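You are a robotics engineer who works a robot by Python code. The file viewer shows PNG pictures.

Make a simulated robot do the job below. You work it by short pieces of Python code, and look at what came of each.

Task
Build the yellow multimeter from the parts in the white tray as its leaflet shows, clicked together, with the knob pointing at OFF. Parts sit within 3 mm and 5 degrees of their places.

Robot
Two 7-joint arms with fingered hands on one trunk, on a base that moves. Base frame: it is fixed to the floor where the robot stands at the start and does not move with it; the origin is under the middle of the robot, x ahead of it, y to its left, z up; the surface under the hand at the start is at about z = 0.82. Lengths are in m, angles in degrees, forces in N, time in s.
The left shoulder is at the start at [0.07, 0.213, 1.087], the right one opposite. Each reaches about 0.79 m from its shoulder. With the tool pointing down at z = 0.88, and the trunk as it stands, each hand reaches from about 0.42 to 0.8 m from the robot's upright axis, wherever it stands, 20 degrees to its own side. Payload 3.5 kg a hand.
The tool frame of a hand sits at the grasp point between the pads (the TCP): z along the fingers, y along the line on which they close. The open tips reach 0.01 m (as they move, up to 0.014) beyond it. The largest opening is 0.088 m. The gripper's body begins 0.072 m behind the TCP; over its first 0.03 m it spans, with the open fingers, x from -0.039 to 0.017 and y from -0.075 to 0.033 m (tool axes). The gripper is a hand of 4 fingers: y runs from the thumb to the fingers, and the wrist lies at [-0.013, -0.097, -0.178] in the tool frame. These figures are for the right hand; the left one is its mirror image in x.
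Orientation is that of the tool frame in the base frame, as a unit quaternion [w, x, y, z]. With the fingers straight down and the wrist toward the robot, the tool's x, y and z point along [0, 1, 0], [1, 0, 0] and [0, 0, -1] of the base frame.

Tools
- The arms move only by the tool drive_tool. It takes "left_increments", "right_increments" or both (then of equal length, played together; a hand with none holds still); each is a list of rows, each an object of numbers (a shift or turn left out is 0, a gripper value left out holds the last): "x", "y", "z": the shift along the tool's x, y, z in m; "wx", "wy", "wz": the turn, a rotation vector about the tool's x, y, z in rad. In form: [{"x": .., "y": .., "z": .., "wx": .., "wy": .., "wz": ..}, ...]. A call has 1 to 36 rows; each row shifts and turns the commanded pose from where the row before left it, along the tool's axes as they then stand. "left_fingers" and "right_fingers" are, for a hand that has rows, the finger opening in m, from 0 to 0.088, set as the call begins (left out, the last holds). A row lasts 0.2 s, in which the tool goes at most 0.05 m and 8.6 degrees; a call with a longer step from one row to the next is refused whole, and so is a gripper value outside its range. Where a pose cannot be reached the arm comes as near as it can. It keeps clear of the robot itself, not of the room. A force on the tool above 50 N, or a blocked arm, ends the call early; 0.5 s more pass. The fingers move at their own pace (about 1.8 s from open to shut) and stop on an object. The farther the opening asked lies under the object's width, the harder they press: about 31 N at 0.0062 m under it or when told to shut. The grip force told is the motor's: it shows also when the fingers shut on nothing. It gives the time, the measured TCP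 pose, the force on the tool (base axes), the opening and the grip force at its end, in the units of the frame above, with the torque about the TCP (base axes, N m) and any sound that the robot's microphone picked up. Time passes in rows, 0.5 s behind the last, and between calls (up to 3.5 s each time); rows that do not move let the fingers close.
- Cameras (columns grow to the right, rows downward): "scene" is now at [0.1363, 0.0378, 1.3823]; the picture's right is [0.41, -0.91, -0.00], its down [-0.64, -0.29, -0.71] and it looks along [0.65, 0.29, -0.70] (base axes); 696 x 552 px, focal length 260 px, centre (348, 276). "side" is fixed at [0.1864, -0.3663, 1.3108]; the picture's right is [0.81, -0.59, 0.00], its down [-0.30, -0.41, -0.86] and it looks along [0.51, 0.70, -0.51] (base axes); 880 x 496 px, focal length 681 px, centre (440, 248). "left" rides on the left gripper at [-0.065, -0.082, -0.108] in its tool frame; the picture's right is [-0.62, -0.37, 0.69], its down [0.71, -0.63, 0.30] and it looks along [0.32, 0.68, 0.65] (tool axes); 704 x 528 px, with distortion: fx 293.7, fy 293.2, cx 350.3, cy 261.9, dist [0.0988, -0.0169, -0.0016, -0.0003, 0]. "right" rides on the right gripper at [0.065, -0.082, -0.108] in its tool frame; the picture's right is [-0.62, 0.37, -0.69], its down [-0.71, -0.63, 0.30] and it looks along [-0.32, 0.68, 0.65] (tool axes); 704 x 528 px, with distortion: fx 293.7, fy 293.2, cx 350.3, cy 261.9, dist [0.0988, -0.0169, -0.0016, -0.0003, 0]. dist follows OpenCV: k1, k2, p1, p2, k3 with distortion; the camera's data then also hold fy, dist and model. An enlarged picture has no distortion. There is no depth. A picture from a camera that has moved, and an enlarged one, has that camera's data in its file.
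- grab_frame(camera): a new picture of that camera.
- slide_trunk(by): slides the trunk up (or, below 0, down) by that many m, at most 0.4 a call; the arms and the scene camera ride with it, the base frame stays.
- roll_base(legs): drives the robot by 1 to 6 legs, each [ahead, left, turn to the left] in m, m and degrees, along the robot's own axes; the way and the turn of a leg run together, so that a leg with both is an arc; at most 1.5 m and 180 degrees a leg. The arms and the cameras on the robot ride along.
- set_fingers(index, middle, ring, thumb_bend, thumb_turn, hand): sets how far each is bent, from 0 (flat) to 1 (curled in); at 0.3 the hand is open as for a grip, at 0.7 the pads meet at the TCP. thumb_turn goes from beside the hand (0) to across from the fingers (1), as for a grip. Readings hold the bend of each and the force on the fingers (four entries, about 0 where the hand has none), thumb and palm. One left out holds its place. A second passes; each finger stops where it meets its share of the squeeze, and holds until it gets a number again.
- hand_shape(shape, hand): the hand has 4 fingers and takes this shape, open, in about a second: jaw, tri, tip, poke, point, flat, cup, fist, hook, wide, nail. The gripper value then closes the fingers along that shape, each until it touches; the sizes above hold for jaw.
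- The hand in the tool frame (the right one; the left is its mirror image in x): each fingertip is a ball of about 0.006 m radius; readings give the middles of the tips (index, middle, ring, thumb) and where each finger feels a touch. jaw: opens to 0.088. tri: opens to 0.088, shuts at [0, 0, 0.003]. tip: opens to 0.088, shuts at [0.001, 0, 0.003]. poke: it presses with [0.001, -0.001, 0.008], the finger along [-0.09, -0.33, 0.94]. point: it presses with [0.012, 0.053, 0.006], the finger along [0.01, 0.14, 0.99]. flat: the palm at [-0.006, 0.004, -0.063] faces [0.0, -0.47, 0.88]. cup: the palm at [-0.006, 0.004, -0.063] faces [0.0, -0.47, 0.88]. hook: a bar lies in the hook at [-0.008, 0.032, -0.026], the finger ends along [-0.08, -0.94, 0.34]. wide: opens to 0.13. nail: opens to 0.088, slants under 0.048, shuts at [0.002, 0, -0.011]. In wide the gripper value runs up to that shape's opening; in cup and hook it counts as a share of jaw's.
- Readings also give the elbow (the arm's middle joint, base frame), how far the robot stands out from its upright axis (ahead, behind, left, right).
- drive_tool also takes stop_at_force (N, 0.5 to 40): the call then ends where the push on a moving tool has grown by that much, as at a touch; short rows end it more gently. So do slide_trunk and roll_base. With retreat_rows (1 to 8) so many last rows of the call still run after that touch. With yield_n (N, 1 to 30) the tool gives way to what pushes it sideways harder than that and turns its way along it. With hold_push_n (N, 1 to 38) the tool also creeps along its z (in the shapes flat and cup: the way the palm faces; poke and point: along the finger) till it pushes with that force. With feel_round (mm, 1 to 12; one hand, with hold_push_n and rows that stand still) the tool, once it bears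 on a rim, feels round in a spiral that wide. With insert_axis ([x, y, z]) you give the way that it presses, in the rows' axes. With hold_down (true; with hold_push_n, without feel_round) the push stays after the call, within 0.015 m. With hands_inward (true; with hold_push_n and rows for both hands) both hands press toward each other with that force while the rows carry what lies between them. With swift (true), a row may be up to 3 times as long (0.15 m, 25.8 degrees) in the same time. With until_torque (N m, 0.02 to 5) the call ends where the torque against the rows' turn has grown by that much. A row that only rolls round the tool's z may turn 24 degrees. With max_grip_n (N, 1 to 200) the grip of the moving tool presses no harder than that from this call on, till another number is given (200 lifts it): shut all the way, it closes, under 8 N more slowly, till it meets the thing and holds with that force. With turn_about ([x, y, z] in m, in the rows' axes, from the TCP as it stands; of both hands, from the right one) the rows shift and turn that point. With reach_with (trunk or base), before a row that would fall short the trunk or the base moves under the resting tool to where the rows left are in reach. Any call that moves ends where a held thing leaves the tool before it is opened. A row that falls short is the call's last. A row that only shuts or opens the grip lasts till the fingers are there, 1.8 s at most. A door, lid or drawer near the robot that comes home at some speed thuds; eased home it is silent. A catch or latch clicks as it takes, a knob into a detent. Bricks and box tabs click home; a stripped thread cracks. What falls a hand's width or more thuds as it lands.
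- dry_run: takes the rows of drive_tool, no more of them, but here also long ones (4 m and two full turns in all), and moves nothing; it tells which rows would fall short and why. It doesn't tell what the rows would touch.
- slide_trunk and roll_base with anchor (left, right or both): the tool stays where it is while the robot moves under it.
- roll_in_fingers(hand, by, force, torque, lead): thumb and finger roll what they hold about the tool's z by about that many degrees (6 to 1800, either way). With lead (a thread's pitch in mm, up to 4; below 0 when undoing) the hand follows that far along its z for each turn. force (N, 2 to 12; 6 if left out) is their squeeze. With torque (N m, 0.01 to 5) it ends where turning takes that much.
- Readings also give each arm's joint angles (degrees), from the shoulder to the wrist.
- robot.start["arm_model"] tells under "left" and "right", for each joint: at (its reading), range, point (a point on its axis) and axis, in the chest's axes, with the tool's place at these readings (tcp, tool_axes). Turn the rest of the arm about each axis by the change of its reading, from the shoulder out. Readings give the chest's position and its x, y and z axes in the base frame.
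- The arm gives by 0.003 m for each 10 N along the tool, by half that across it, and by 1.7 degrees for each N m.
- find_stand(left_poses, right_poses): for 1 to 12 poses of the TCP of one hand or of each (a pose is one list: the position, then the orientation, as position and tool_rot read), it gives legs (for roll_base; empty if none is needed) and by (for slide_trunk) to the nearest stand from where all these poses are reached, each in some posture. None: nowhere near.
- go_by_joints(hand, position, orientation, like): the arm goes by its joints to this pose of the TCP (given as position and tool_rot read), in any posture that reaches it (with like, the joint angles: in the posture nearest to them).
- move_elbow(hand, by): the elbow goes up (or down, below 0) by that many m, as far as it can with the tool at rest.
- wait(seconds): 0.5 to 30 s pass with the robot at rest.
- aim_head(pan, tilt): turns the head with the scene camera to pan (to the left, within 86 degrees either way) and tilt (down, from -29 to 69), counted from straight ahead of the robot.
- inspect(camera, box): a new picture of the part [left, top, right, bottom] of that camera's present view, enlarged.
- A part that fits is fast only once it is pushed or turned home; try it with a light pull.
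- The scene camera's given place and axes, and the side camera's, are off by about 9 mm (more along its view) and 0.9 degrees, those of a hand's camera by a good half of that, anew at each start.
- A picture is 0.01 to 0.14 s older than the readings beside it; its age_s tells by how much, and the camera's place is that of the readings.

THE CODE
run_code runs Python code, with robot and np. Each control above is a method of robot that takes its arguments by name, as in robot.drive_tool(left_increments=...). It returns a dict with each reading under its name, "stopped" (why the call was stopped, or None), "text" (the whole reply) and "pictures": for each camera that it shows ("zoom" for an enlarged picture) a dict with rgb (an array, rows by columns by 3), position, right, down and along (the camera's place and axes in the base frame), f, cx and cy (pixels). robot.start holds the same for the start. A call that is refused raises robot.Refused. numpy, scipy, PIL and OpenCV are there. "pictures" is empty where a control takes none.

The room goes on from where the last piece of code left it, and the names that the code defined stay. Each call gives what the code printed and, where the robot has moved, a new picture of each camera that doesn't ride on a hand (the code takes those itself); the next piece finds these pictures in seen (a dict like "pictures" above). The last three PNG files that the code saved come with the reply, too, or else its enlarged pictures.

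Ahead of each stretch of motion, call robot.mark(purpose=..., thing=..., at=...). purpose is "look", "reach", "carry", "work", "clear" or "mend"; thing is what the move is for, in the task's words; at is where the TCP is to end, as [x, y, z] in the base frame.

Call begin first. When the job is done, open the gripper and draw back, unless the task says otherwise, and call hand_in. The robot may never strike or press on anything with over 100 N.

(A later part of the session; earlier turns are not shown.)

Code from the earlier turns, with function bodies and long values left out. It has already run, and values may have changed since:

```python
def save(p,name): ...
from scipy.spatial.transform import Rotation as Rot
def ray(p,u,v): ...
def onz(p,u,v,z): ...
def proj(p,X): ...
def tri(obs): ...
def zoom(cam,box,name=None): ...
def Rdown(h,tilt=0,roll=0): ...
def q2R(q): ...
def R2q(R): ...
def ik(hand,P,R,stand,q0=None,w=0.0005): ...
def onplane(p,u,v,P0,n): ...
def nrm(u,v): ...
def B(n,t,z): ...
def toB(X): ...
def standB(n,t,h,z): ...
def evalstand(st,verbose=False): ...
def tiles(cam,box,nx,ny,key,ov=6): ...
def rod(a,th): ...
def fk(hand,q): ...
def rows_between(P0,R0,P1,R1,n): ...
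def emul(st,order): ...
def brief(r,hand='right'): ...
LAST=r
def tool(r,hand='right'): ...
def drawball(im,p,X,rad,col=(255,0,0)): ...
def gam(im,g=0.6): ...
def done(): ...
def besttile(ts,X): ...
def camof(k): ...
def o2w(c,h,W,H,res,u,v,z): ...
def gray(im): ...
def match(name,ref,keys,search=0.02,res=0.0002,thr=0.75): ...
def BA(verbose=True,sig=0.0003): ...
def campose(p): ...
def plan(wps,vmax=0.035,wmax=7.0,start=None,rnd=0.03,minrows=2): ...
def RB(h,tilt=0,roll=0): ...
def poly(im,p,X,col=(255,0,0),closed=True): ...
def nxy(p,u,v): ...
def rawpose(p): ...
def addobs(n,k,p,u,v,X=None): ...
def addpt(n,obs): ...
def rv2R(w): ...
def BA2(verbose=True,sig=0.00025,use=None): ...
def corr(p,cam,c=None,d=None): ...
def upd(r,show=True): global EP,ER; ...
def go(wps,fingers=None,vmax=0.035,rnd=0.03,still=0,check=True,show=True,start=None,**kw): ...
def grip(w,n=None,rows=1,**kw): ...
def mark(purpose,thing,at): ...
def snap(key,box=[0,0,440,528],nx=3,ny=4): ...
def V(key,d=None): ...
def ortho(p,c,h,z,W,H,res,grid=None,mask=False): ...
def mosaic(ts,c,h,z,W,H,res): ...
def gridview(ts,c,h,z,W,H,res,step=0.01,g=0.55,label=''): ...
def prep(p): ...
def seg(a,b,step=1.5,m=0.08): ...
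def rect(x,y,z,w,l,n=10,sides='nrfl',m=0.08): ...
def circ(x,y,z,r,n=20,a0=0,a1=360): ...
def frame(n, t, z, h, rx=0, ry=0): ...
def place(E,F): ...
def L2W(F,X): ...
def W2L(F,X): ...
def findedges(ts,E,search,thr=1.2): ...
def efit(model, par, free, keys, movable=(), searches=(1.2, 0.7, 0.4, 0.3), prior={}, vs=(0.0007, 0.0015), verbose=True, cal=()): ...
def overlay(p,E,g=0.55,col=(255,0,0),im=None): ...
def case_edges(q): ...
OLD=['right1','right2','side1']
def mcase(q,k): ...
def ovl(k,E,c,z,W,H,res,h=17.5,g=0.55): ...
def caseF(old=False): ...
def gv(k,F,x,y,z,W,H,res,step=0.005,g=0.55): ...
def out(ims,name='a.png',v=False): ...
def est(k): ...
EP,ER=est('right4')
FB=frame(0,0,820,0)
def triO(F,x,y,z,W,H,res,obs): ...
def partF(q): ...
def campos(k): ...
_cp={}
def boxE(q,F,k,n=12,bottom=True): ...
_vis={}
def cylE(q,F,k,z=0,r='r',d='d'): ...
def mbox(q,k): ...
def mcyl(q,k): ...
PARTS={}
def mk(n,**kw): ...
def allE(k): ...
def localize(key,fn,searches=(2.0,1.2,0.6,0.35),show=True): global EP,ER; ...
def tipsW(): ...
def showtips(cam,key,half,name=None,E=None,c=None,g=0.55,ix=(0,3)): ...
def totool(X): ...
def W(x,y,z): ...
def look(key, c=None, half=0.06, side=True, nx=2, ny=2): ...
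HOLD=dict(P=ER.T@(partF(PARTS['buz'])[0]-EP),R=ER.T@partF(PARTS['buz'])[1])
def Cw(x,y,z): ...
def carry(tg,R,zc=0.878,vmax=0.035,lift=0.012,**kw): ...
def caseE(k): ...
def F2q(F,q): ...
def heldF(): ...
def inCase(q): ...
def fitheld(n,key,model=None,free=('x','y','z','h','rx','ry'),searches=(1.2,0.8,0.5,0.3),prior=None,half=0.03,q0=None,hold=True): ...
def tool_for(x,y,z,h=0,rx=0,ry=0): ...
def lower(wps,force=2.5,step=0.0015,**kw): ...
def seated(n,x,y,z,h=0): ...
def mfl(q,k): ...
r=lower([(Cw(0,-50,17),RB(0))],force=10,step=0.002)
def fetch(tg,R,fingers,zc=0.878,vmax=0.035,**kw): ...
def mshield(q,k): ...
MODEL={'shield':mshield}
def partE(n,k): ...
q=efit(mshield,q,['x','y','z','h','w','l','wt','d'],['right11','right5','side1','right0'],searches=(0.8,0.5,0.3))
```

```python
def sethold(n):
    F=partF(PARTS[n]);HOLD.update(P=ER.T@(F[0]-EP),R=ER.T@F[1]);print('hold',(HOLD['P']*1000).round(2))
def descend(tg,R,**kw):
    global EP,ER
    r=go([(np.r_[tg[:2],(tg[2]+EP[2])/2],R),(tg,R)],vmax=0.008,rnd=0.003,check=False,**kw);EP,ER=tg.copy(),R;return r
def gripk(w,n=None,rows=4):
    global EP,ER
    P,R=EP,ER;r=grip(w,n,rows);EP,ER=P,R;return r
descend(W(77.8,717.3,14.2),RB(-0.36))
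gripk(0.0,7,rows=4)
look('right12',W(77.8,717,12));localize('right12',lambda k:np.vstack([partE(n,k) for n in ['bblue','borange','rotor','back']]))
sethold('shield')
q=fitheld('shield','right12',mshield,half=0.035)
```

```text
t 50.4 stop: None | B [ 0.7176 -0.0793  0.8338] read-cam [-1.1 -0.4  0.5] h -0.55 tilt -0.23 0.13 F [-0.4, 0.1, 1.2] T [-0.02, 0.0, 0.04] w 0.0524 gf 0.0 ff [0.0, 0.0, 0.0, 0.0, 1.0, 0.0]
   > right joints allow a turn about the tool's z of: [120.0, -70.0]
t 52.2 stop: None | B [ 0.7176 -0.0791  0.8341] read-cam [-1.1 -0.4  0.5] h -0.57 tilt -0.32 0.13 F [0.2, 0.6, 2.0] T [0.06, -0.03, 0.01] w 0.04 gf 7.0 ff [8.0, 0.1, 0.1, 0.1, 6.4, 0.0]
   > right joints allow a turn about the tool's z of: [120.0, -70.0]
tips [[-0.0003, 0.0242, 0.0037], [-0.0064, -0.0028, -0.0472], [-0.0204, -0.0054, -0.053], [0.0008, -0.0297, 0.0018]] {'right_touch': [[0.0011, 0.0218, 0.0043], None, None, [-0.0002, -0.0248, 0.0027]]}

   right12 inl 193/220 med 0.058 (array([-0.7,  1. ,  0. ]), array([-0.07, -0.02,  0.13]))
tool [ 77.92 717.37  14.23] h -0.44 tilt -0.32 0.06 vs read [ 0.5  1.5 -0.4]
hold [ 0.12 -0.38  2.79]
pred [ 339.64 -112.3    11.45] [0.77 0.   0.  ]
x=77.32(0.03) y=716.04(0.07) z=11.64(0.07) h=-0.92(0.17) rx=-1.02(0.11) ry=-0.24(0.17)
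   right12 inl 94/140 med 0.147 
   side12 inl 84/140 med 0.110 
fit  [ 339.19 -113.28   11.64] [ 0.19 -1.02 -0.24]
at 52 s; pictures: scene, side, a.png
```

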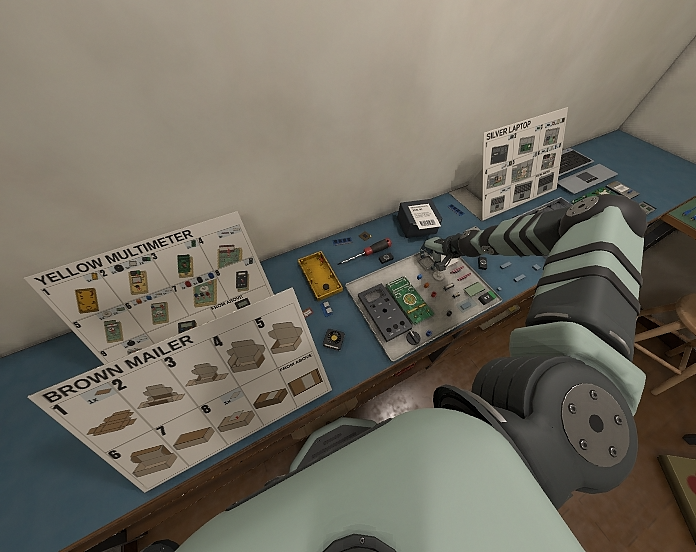

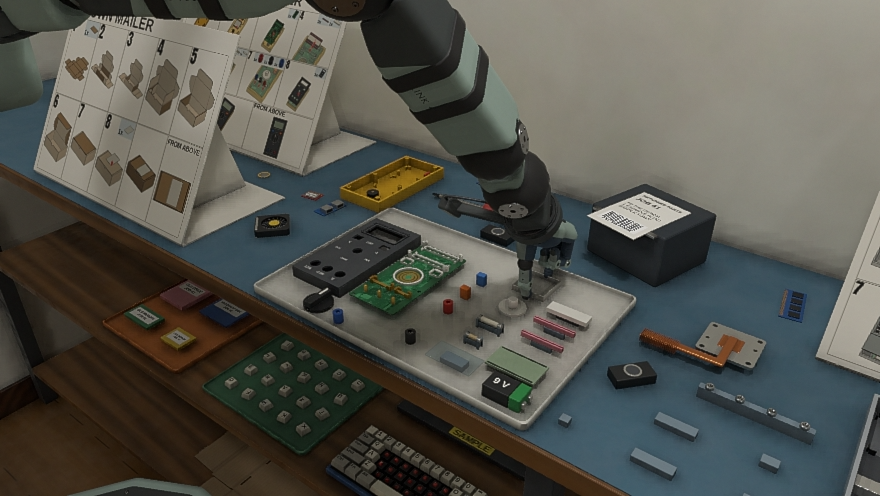

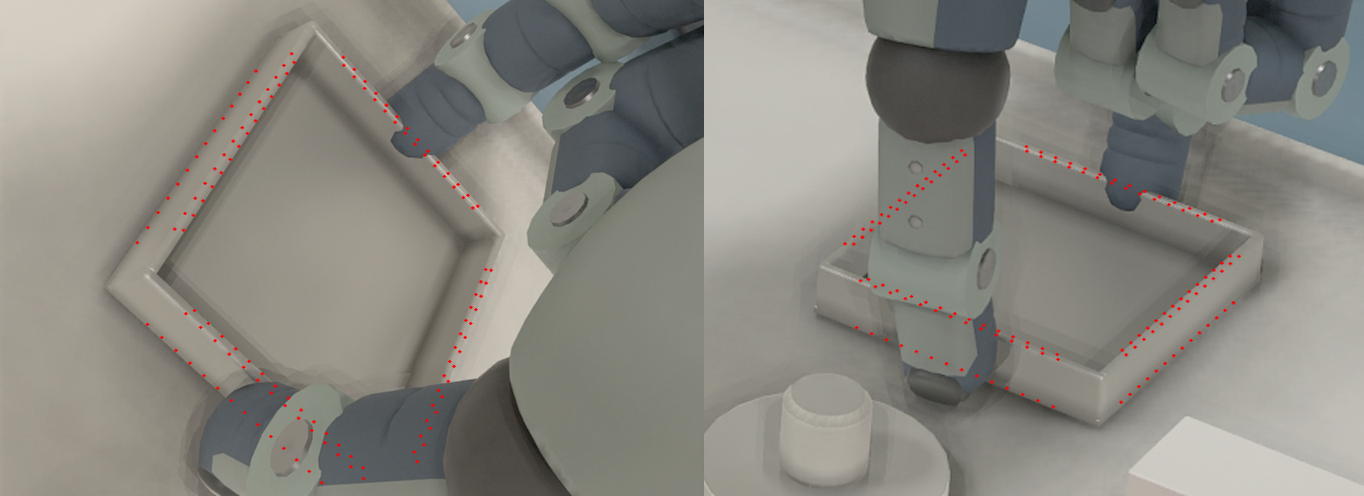

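```python
tg,Rt=tool_for(0,2,19.5)
Rt=RB(-1.12+0.48);tg=Cw(0,2,19.5)-Rt@HOLD['P']
mark('carry','shield',tg-[0,0,0.008])
carry(tg,Rt)
print(LAST['right_fingertips'],LAST.get('right_touch'))
look('right13');localize('right13',caseE)
q=fitheld('shield','right13',mshield,half=0.04,searches=(2,1.2,0.6,0.3))
```

```text
t 56.2 stop: None | B [0.8376 0.2583 0.8398] read-cam [ 0.5  0.2 -1. ] h -0.47 tilt 0.38 -0.20 F [-0.3, 0.0, 0.1] T [0.0, 0.01, 0.0] w 0.0395 gf 7.3 ff [6.4, 0.0, 0.0, 0.0, 6.4, 0.0]
   > right joints allow a turn about the tool's z of: [70.0, -90.0]
[[-0.0003, 0.0242, 0.0037], [-0.0071, -0.0019, -0.0501], [-0.0208, -0.0037, -0.0559], [0.0012, -0.0305, 0.0036]] [[-0.0003, 0.0209, 0.0043], None, None, [0.0011, -0.0252, 0.0033]]

   right13 inl 228/380 med 0.049 (array([ 0.3,  0.8, -0.4]), array([ 0.03, -0.06,  0.04]))
tool [-259.07  838.3    19.44] h -0.43 tilt 0.32 -0.19 vs read [-0.1  0.8  0.6]
pred [-0.07  1.04 16.87] [ 0.18 -1.65 -0.49]
x=-259.87(0.04) y=836.92(0.06) z=17.03(0.05) h=-1.29(0.18) rx=-0.68(0.11) ry=0.03(0.12)
   right13 inl 79/140 med 0.136 
   side13 inl 73/140 med 0.196 
fit  [-0.29  1.01 17.03] [-0.18 -0.68  0.03]
at 56 s; pictures: scene, side, a.png
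```

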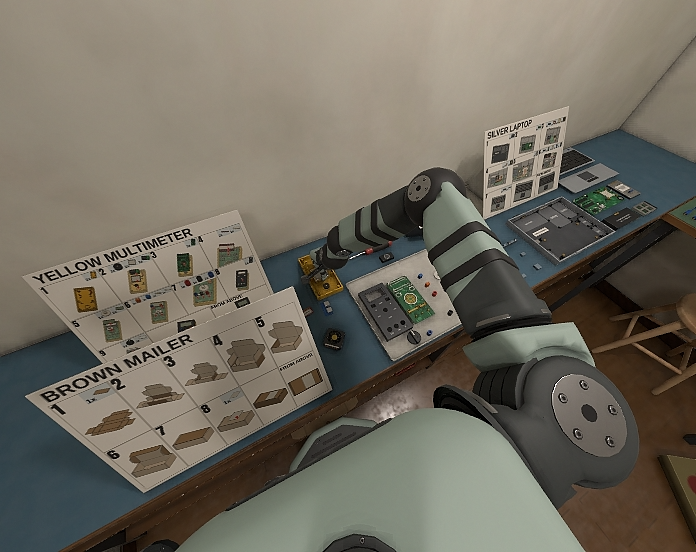

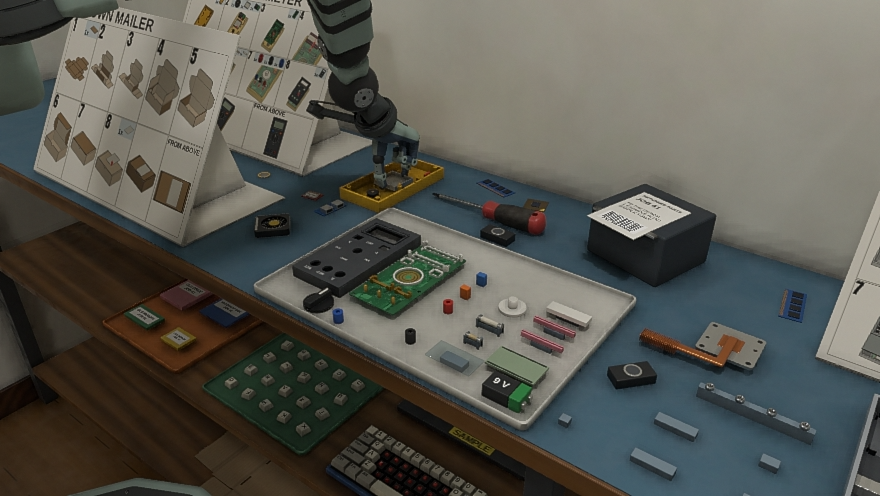

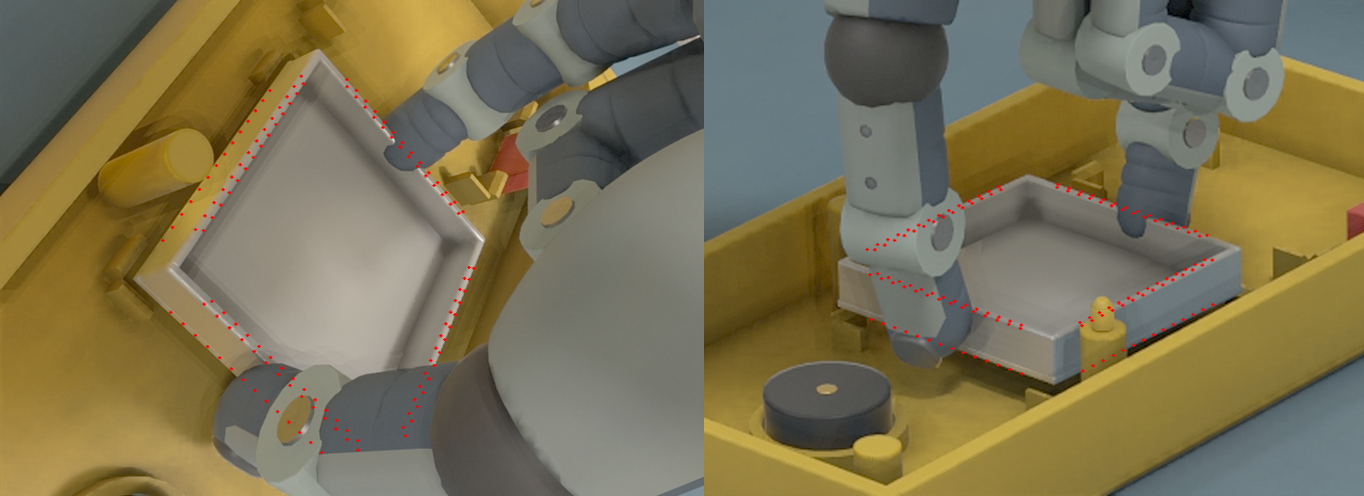

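```python
mark('carry','shield',tool_for(0,1.9,11.6)[0])
r=lower([tool_for(0,1.9,16.5),tool_for(0,1.9,8.5)],force=8,step=0.0015)
print(LAST['right_fingertips'],LAST.get('right_touch'))
look('right14');localize('right14',caseE)
q=fitheld('shield','right14',mshield,half=0.04,searches=(2,1.2,0.6,0.3))
```

```text
t 58.4 stop: None | B [0.8383 0.2578 0.8346] read-cam [ 0.9  1.1 -0.7] h -0.62 tilt -0.47 0.28 F [1.1, 0.6, 2.8] T [0.05, -0.06, -0.02] w 0.0392 gf 6.6 ff [9.3, 0.1, 0.0, 0.0, 7.2, 0.0]
   > right joints allow a turn about the tool's z of: [70.0, -90.0]
[[-0.0003, 0.0242, 0.0037], [-0.0071, -0.0019, -0.0501], [-0.0208, -0.0037, -0.0559], [0.0002, -0.0292, 0.0022]] [[0.0002, 0.0222, 0.0047], None, None, [-0.0003, -0.0258, 0.0028]]

   right14 inl 226/380 med 0.053 (array([-0.1,  1.5, -0.6]), array([-0.05, -0.02,  0.2 ]))
tool [-259.44  838.9    14.06] h -0.42 tilt -0.48 0.22 vs read [-0.7  0.6  0.2]
pred [-0.69  1.63 11.63] [-0.16  0.1   0.45]
x=-260.54(0.04) y=837.02(0.06) z=12.26(0.05) h=-1.14(0.15) rx=-0.47(0.11) ry=0.23(0.13)
   right14 inl 90/140 med 0.098 
   side14 inl 63/140 med 0.236 
fit  [-0.96  1.1  12.26] [-0.03 -0.47  0.23]
at 58 s; pictures: scene, side, a.png
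```

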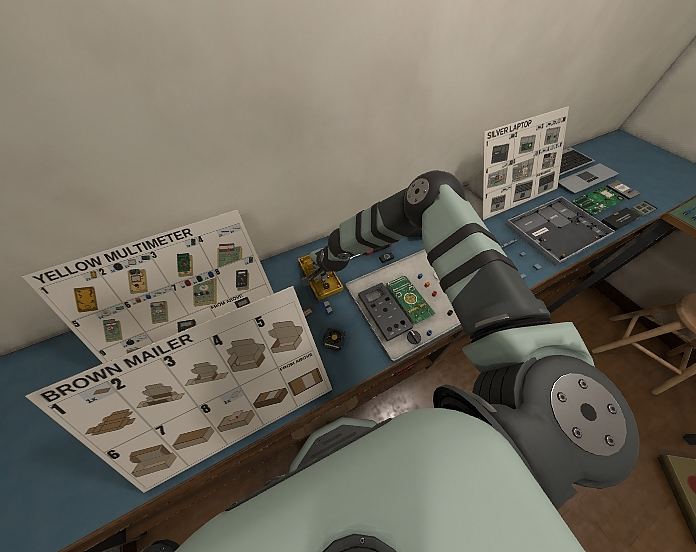

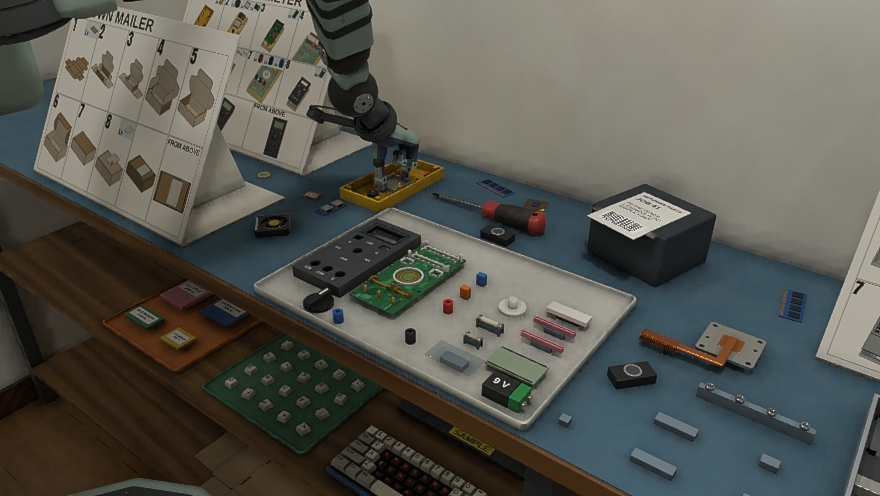

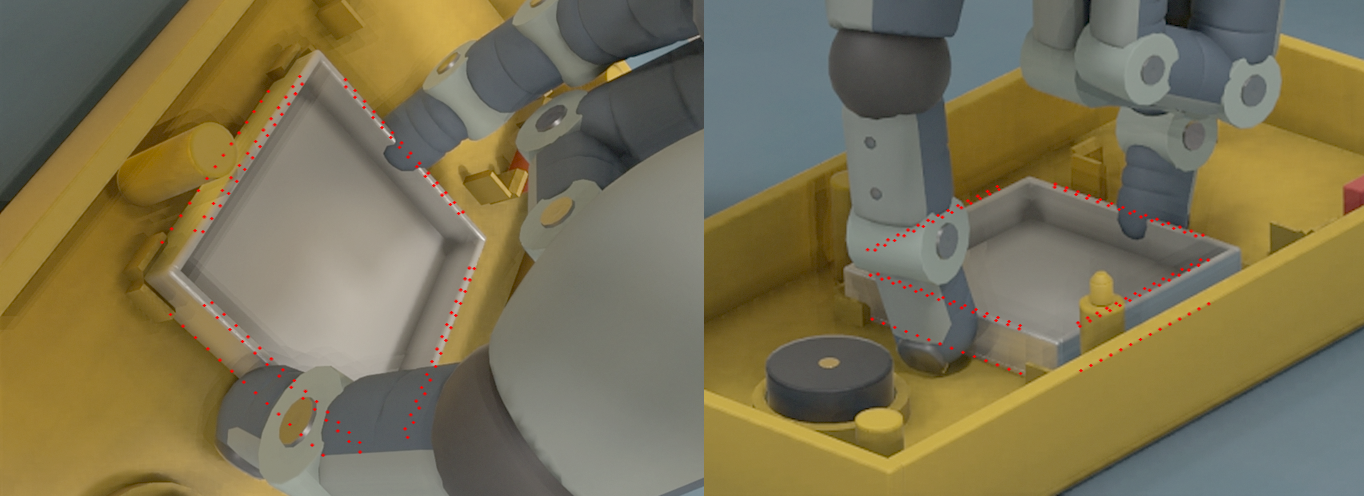

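```python
def rows_to(wps,step,start=None): return plan(wps,vmax=step,rnd=0.001,start=start or (EP,ER))
Z0={'x':0.0}
def release(w,tg,R=None,step=0.007,pre=1):
    global EP,ER
    R=ER if R is None else R
    rows=[Z0]*pre+rows_to([(tg,R)],step)
    r=upd(robot.drive_tool(right_increments=rows,right_fingers=float(w)));return r
def press(tg,R=None,force=10,pre=4,back=0.008,step=0.002,fingers=0.0,via=None,n=4,**kw):
    R=ER if R is None else R
    rows=[Z0]*pre+rows_to(([(via,R)] if via is not None else [])+[(tg,R)],step)
    if back: rows+=[{'z':-back/2}]*2;kw['retreat_rows']=2
    if fingers is not None: kw.update(right_fingers=float(fingers),max_grip_n=n)
    r=upd(robot.drive_tool(right_increments=rows,stop_at_force=force,**kw));return r
mark('clear','shield',Cw(0,2,27))
release(0.050,Cw(0,2,27))
mark('work','shield',Cw(0,2,15))
r=press(Cw(0,2,9),pre=3,step=0.003,back=0.012)
look('right15',Cw(0,2,10));localize('right15',caseE)
q=fitheld('shield','right15',mshield,half=0.04,q0=seated('shield',0,1.9,11.6),hold=False,searches=(1.2,0.6,0.3))
```

```text
t 60.7 stop: None | B [0.8376 0.2572 0.8431] read-cam [-1.   0.5  1.4] h -0.51 tilt -0.12 0.08 F [0.3, 0.5, -1.8] T [-0.02, -0.02, 0.02] w 0.0498 gf 0.0 ff [0.1, 0.0, 0.1, 0.0, 0.0, 0.0]
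   > right joints allow a turn about the tool's z of: [70.0, -100.0]
t 65.2 stop: stopped in row 12 (right hand): the force on the tool changed by as much as was asked; the commanded pose now lies on the row's line, as far along as the tool got | B [0.8397 0.2611 0.8351] read-cam [-0.3 -0.3 -0.2] h -0.42 tilt -0.31 0.11 F [0.9, -0.2, 1.5] T [0.01, 0.03, -0.01] w 0.0 gf 4.1 ff [0.0, 0.0, 0.0, 0.0, 0.0, 0.0]
   > right joints allow a turn about the tool's z of: [70.0, -90.0]
   > stopped in row 12 (right hand): the force on the tool changed by as much as was asked; the commanded pose now lies on the row's line, as far along as the tool got

   right15 inl 217/380 med 0.056 (array([-0.3,  0.3,  0.2]), array([-0.05, -0.  ,  0.03]))
tool [-261.35  839.52   15.33] h -0.38 tilt -0.28 0.06 vs read [0.1 0.5 0.4]
pred [ 0.   1.9 11.6] [-0.  0.  0.]
x=-259.89(0.04) y=837.26(0.05) z=11.57(0.05) h=-0.83(0.16) rx=-0.12(0.11) ry=0.43(0.13)
   right15 inl 110/140 med 0.141 
   side15 inl 73/140 med 0.163 
fit  [-0.31  1.35 11.57] [ 0.29 -0.12  0.43]
at 68 s; pictures: scene, side, a.png
```

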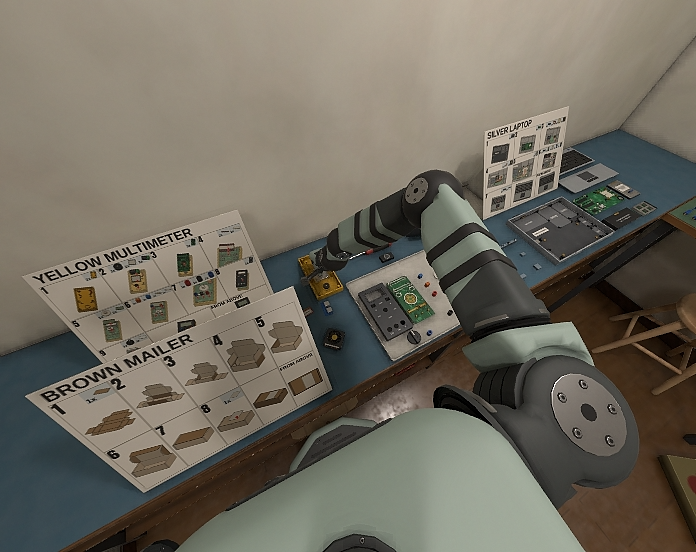

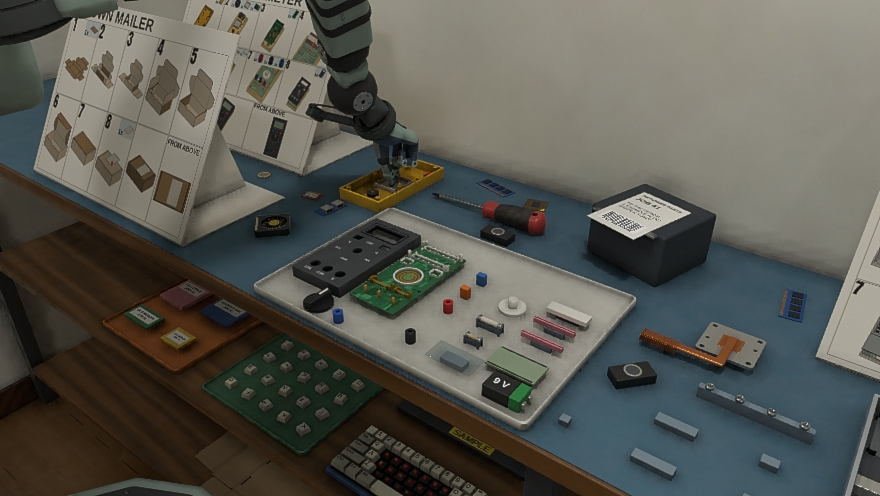

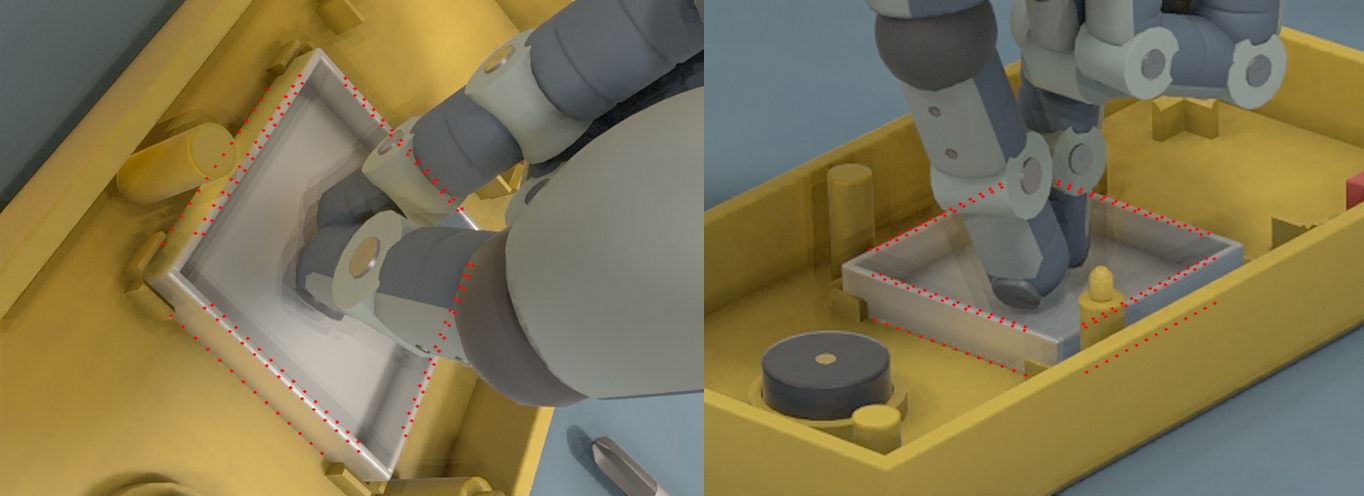

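```python
STAND=(0.1146,0.4977,14.3,1.2259)
def chk(P,R,q0=None):
    q,e,pts=ik('right',P,R,STAND,q0=np.array(LAST['right_joint angles']) if q0 is None else q0,w=0.001);return np.round(q),round(e*1000,1),toB(pts[3]).round(2),toB(pts[5]).round(2)
for lean in (0,-15,-25,15):
    print(lean,'tray',*chk(W(153,522,22),RB(90,0,lean)));print('    case',*chk(Cw(0,52,30),RB(89,0,lean)))
def silE(q,F,k,n=12,m=0.15,inner=''):
    # outline of a box with rounded edges, as camera k sees it
    if k not in _cp: _cp[k]=V(k)[0]['position']
    hs=np.array([q['w'],q['l'],q['d']])/2;rho=q.get('rho',0);c0=np.array([0,0,-q['d']/2]);key=(k,q.get('id'),'s')
    c=W2L(F,_cp[k])-c0
    if key not in _vis: _vis[key]={(a,s):s*c[a]>hs[a] for a in range(3) for s in (-1,1)}
    fr=_vis[key];E=[]
    for a in range(3):
        b,d=[i for i in range(3) if i!=a]
        for sb in (-1,1):
            for sd_ in (-1,1):
                f1,f2=fr[(b,sb)],fr[(d,sd_)]
                if not(f1 or f2): continue
                if f1 and f2 and 'xyz'[a] not in inner: continue
                p=np.zeros(3);p[b]=sb*(hs[b]-rho);p[d]=sd_*(hs[d]-rho);o=np.zeros(3);o[b]=sb;o[d]=sd_
                if f1 and f2: nn=o/np.sqrt(2)
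                else:
                    e=np.eye(3)[a];nn=np.cross(e,c-p);nn/=np.linalg.norm(nn);nn*=np.sign(nn@o)
                p=p+rho*nn+c0;h=np.eye(3)[a]*(hs[a]-rho)
                E.append(seg(p-h,p+h,n if hs[a]>5 else 5,m))
    return np.vstack(E)
def mbat(q,k):
    F=partF(q);return place(np.vstack([silE(q,F,k),seg((q['gx'],-10,0),(q['gx'],10,0),8)]),F)
PARTS['bat']=dict(id='bat',x=152.5,y=521.8,z=20.8,h=-0.38,w=45,l=26,d=17,rho=1.5,gx=9.5);MODEL['bat']=mbat
q=efit(mbat,PARTS['bat'],['x','y','z','w','l','gx','h'],['right0','scene1','side1','scene0'],searches=(1.5,1,0.6,0.4));PARTS['bat']=q
out([ovl(k,mbat(q,k),W(152,525,0),0.8408,480,480,0.00018,g=0.7) for k in ['right0','scene1','side1']])
```

```text
0 tray [  79.   69.   16.   38.  -41.  -81. -122.] 0.0 [ 0.41 -0.05  1.18] [ 0.53 -0.25  1.02]
    case [  75.    6.   39.   11.    0.  -68. -106.] 20.3 [0.59 0.19 1.13] [0.87 0.17 1.03]
-15 tray [  81.   75.   14.   44.  -51.  -71. -127.] 0.0 [ 0.38 -0.06  1.18] [ 0.49 -0.25  1.02]
    case [  83.   13.   29.   33.  -19.  -48. -100.] 0.0 [0.6  0.15 1.16] [0.85 0.16 1.02]
-25 tray [  72.   79.   25.   46.  -54.  -68. -133.] 0.0 [ 0.35 -0.07  1.18] [ 0.46 -0.25  1.01]
    case [ 89.  14.  15.  48. -32. -27. -98.] 0.0 [0.6  0.14 1.19] [0.82 0.16 1.02]
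15 tray [  73.   60.   21.   27.  -16.  -94. -132.] 0.0 [ 0.44 -0.03  1.15] [ 0.58 -0.25  1.01]
    case [ 76.   6.  36.  11.   0. -74. -97.] 52.4 [0.59 0.2  1.13] [0.87 0.17 1.04]
x=151.88(0.03) y=521.91(0.03) z=20.93(0.06) w=44.64(0.05) l=25.81(0.06) gx=10.28(0.06) h=0.22(0.13)
   right0 inl 68/80 med 0.061 
   scene1 inl 60/80 med 0.091 
   side1 inl 67/80 med 0.065 
   scene0 inl 49/80 med 0.188
at 68 s; pictures: a.png
```

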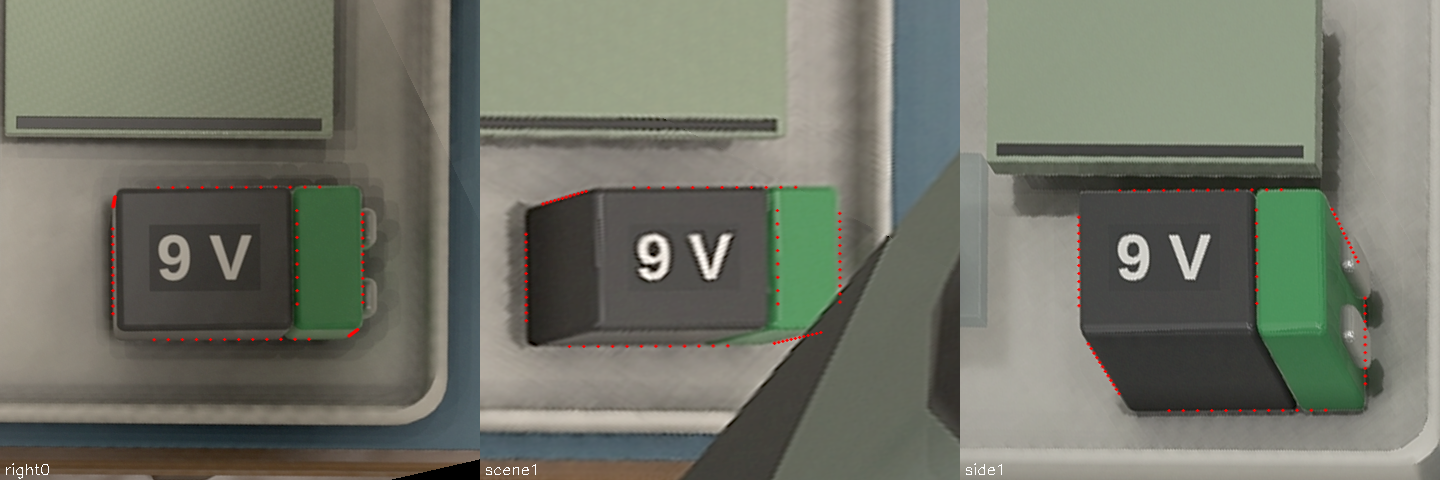

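```python
PARTS['bat'].update(h=-0.3,w=45,l=26,x=151.9)
mark('reach','battery',W(152.6,521.6,22.6))
fetch(W(152.6,521.6,37),RB(-0.38,-3),0.028)
look('right16',W(152,530,18))
localize('right16',lambda k:np.vstack([partE(n,k) for n in ['lcd','bat','z1','z2','back']]))
print(LAST['right_fingertips'],W2L(FB,tipsW()[[0,3]]),LAST['right_joint angles'])
E=np.vstack([partE(n,'right16') for n in ['lcd','bat']])
showtips('right','right16',0.035,'a.png',E,c=W(152,530,25));showtips('side','side16',0.03,'b.png',np.vstack([partE(n,'side16') for n in ['lcd','bat']]),c=W(152,530,25));
```

```text
t 72.1 stop: None | B [ 0.52   -0.1534  0.8561] read-cam [-0.6 -0.8  0.3] h -0.39 tilt -2.84 -0.27 F [-0.4, 0.1, 0.6] T [0.02, 0.02, -0.03] w 0.0276 gf 0.0 ff [0.0, 0.0, 0.0, 0.0, 0.0, 0.1]
   > right joints allow a turn about the tool's z of: [90.0, -180.0]

   right16 inl 275/344 med 0.080 (array([ 0.3, -0.8,  1.1]), array([-0.01, -0.04,  0.11]))
tool [154.13 520.25  37.32] h -0.28 tilt -2.88 -0.29 vs read [1.  0.2 0.9]
[[0.0, 0.0199, 0.0037], [-0.0071, -0.0031, -0.0393], [-0.0212, -0.0056, -0.0466], [0.0004, -0.0203, 0.0035]] [[154.2437 540.3083  34.6309]
 [153.6458 500.1517  32.806 ]] [147.9, 68.7, -57.3, 91.1, -41.0, -7.0, -72.7]
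at 72 s; pictures: scene, side, a.png, b.png
```

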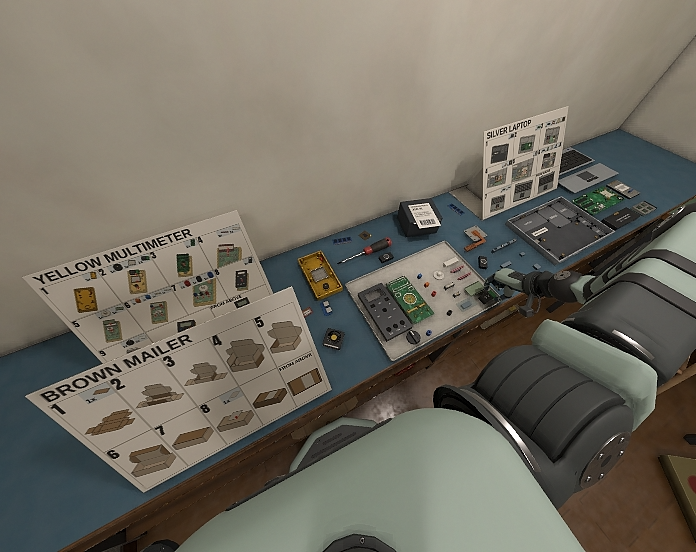

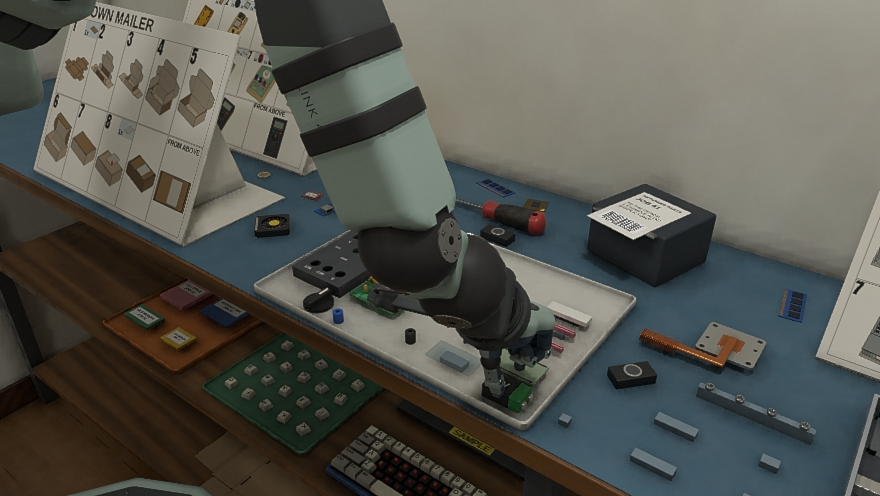

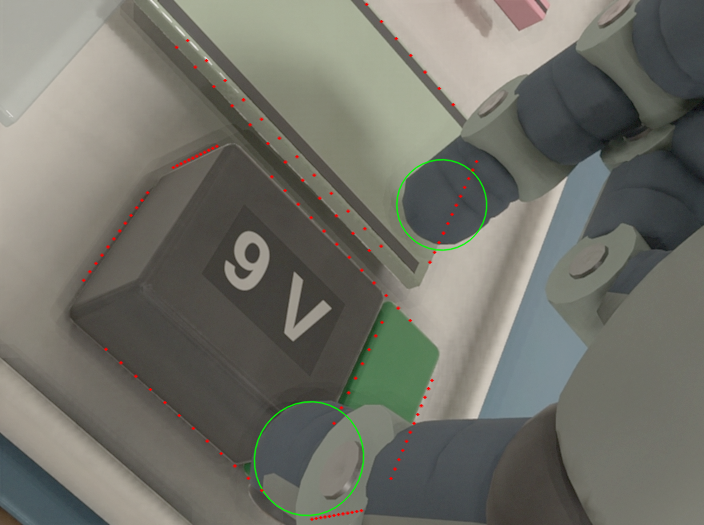

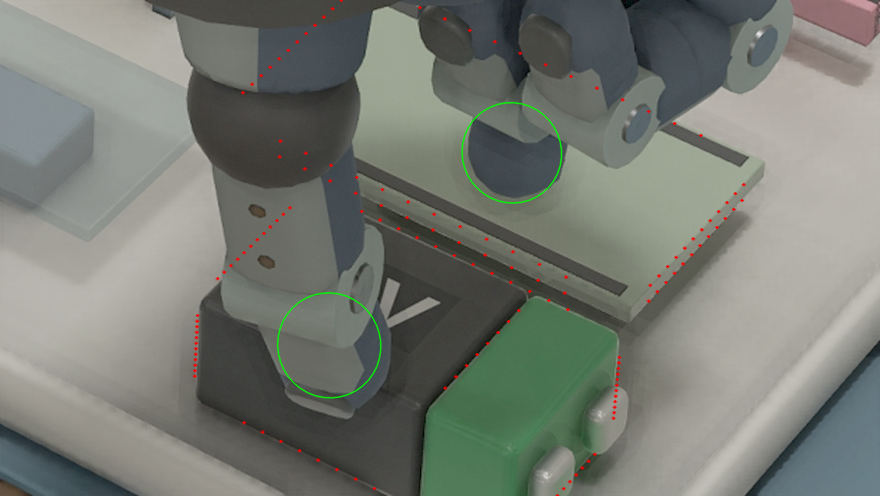

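```python
def mlcd(q,k):
    F=partF(q);return place(np.vstack([silE(q,F,k,12),rect(0,q['sy'],0,q['sw'],q['sl'],12,'nf'),rect(0,-q['sy'],0,q['sw'],q['sl'],12,'nf'),rect(0,q['sy'],0,q['sw'],q['sl'],4,'lr',m=0.3),rect(0,-q['sy'],0,q['sw'],q['sl'],4,'lr',m=0.3)]),F)
q=PARTS['lcd'];q.update(l=34,y=561.9,d=2.8,sy=15,sw=55,sl=2.3,rho=0.2);MODEL['lcd']=mlcd
q=efit(mlcd,q,['x','y','z','h','w','l','d','sy','sw','sl'],['right0','side1','right16','right11'],['right16'],searches=(0.8,0.5,0.3));PARTS['lcd']=q
localize('right16',lambda k:np.vstack([partE(n,k) for n in ['lcd','bat','z1','z2','back']]),searches=(0.5,0.3))
R=RB(-0.38,-3)
descend(W(152.6,521.0,23.6),R)
print(LAST['right_fingertips'],LAST.get('right_touch'))
r=upd(robot.drive_tool(right_increments=[Z0,Z0,{'z':0.0005},{'z':0.0005},Z0],right_fingers=0.0,max_grip_n=7))
print(LAST['right_fingertips'],LAST.get('right_touch'))
look('right17',W(152,530,18))
localize('right17',lambda k:np.vstack([partE(n,k) for n in ['lcd','z1','z2','back']]))
print(W2L(FB,tipsW()[[0,3]]))
sethold('bat')
q=fitheld('bat','right17',mbat,half=0.03)
```

```text
x=139.63(0.02) y=562.49(0.03) z=14.59(0.06) h=-0.45(0.06) w=60.04(0.05) l=32.65(0.09) d=3.52(0.09) sy=15.02(0.02) sw=56.05(0.06) sl=2.34(0.04)
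   right0 inl 109/122 med 0.031 
   side1 inl 105/122 med 0.036 
   right16 inl 109/122 med 0.035 (array([ 0.4, -0.3,  0.9]), array([-0.01, -0.06,  0.03]))
   right11 inl 0/122  

   right16 inl 328/406 med 0.052 (array([ 0.2, -0.2,  1.1]), array([-0.06, -0.05, -0.01]))
tool [153.78 520.19  37.38] h -0.40 tilt -2.88 -0.34 vs read [0.9 0.6 1. ]
t 74.0 stop: None | B [ 0.521  -0.1521  0.843 ] read-cam [-0.6  0.6  0.3] h -0.48 tilt -3.05 0.20 F [0.0, 0.0, -0.3] T [0.03, -0.03, 0.01] w 0.0276 gf 0.1 ff [0.0, 0.0, 0.0, 0.0, 0.0, 0.0]
   > right joints allow a turn about the tool's z of: [100.0, -180.0]
[[0.0, 0.0199, 0.0037], [-0.0071, -0.0031, -0.0393], [-0.0212, -0.0056, -0.0466], [0.0004, -0.0203, 0.0035]] None
t 75.6 stop: None | B [ 0.5209 -0.1522  0.8429] read-cam [-0.6  0.7  0.3] h -0.49 tilt -3.04 0.20 F [-0.9, -1.1, 0.1] T [-0.01, 0.01, 0.03] w 0.0226 gf 6.5 ff [6.4, 0.0, 0.0, 0.1, 6.3, 0.0]
   > right joints allow a turn about the tool's z of: [100.0, -180.0]
[[0.0015, 0.0167, 0.0028], [-0.0068, -0.0031, -0.0479], [-0.0204, -0.0049, -0.0518], [0.0003, -0.0162, 0.0022]] [[0.0009, 0.0141, 0.0031], None, None, [0.0005, -0.0112, 0.0037]]

   right17 inl 283/338 med 0.042 (array([0.3, 0.2, 0.7]), array([-0.04, -0.01,  0.04]))
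tool [152.04 521.35  23.56] h -0.44 tilt -3.03 0.16 vs read [ 0.9 -0.4  0.4]
[[150.665  538.1879  21.6471]
 [151.612  505.294   20.5045]]
hold [0.14 0.41 2.65]
pred [ 417.53 -305.93   20.93] [0.82 0.   0.  ]
x=151.50(0.06) y=523.10(0.13) z=20.68(0.09) h=-0.45(0.35) rx=0.92(0.68) ry=-1.00(0.35)
   right17 inl 52/80 med 0.080 
   side17 inl 49/80 med 0.126 
fit  [ 417.11 -304.74   20.68] [ 0.67  0.92 -1.  ]
at 76 s; pictures: scene, side, a.png
```

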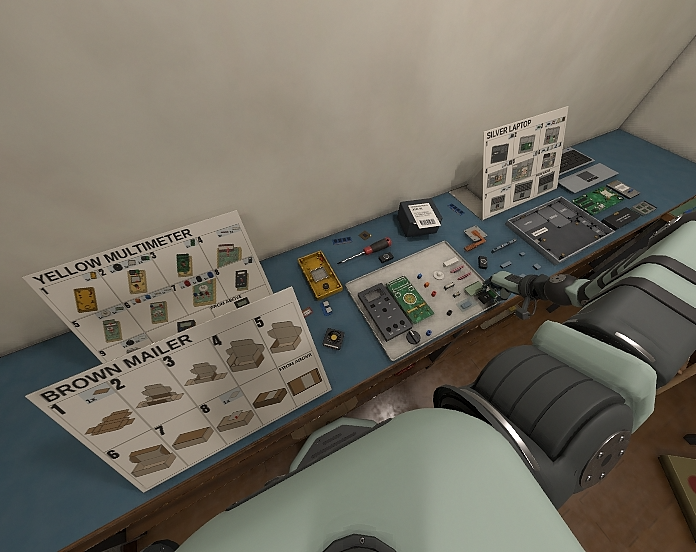

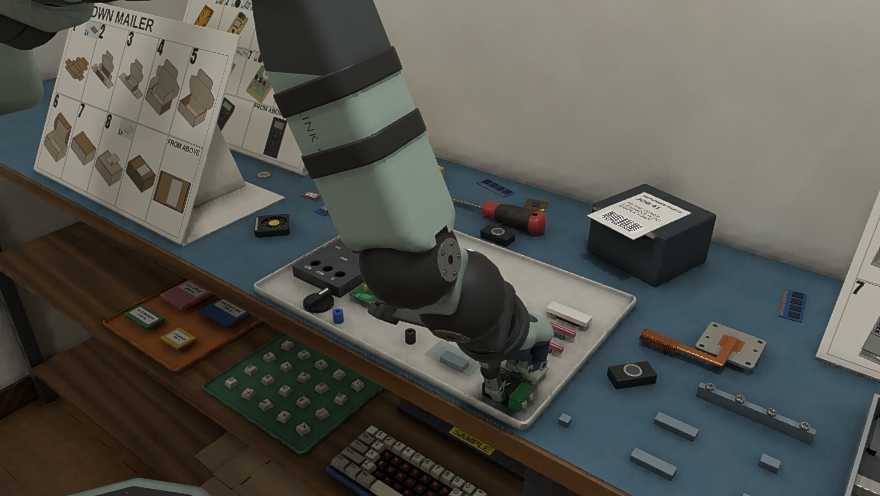

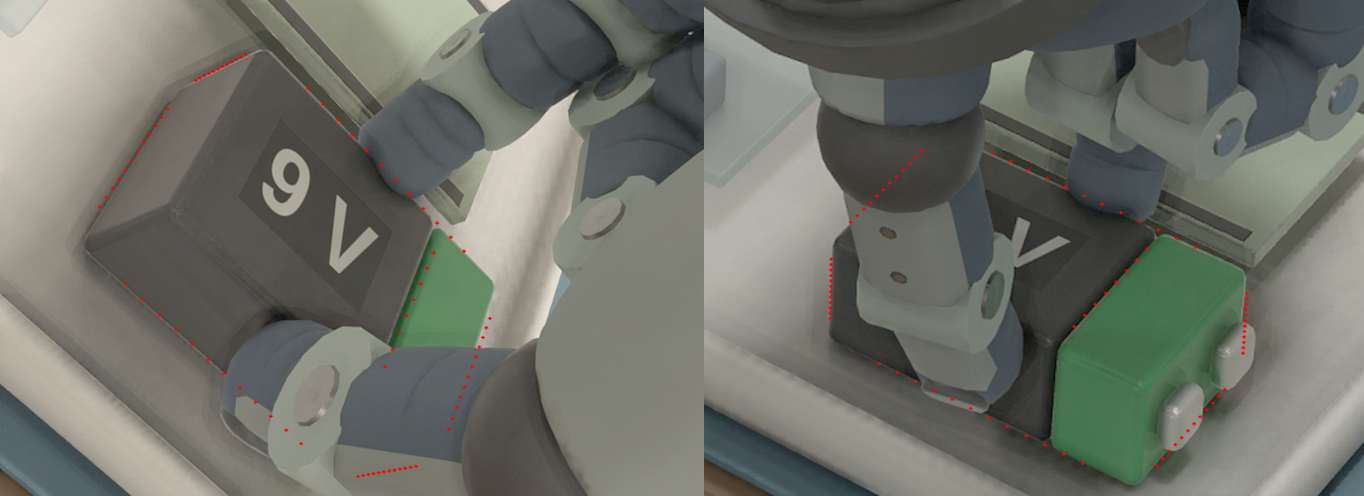

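```python
sethold('bat');HOLD['P']=HOLD['P']+np.array([0,0.0008,0])
mark('carry','battery',tool_for(-1.5,52,21)[0])
go([(EP+[0,0,0.011],ER)],vmax=0.005,check=False)
print(LAST['right_fingertips'],LAST.get('right_touch'))
look('right18',W(152,530,28))
localize('right18',lambda k:np.vstack([partE(n,k) for n in ['lcd','z1','z2','back']]))
q=fitheld('bat','right18',mbat,half=0.03,searches=(2,1.2,0.6,0.3))
```

```text
hold [0.14 0.41 2.65]
t 77.0 stop: None | B [ 0.5209 -0.1522  0.8541] read-cam [-0.3 -0.3 -0.3] h -0.48 tilt -2.99 0.28 F [-0.5, -0.3, 0.2] T [-0.01, 0.0, 0.02] w 0.0226 gf 7.2 ff [6.3, 0.0, 0.0, 0.0, 6.5, 0.1]
   > right joints allow a turn about the tool's z of: [90.0, -180.0]
[[0.0015, 0.0167, 0.0028], [-0.007, -0.0024, -0.0483], [-0.0209, -0.004, -0.0553], [0.0003, -0.0162, 0.0022]] [[0.0013, 0.0143, 0.0024], None, None, [0.0003, -0.0112, 0.0031]]

   right18 inl 274/338 med 0.050 (array([0.3, 0.3, 0.1]), array([-0.07, -0.04,  0.04]))
tool [152.09 521.38  34.34] h -0.44 tilt -3.01 0.21 vs read [0.7 0.5 0.5]
pred [ 417.57 -305.1    31.76] [ 0.82 -0.02  0.05]
x=151.68(0.06) y=523.84(0.12) z=31.31(0.09) h=0.56(0.32) rx=-2.98(0.57) ry=-0.43(0.35)
   right18 inl 57/80 med 0.073 
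   side18 inl 47/80 med 0.126 
fit  [ 417.28 -304.     31.31] [ 1.67 -2.98 -0.43]
at 77 s; pictures: scene, side, a.png
```

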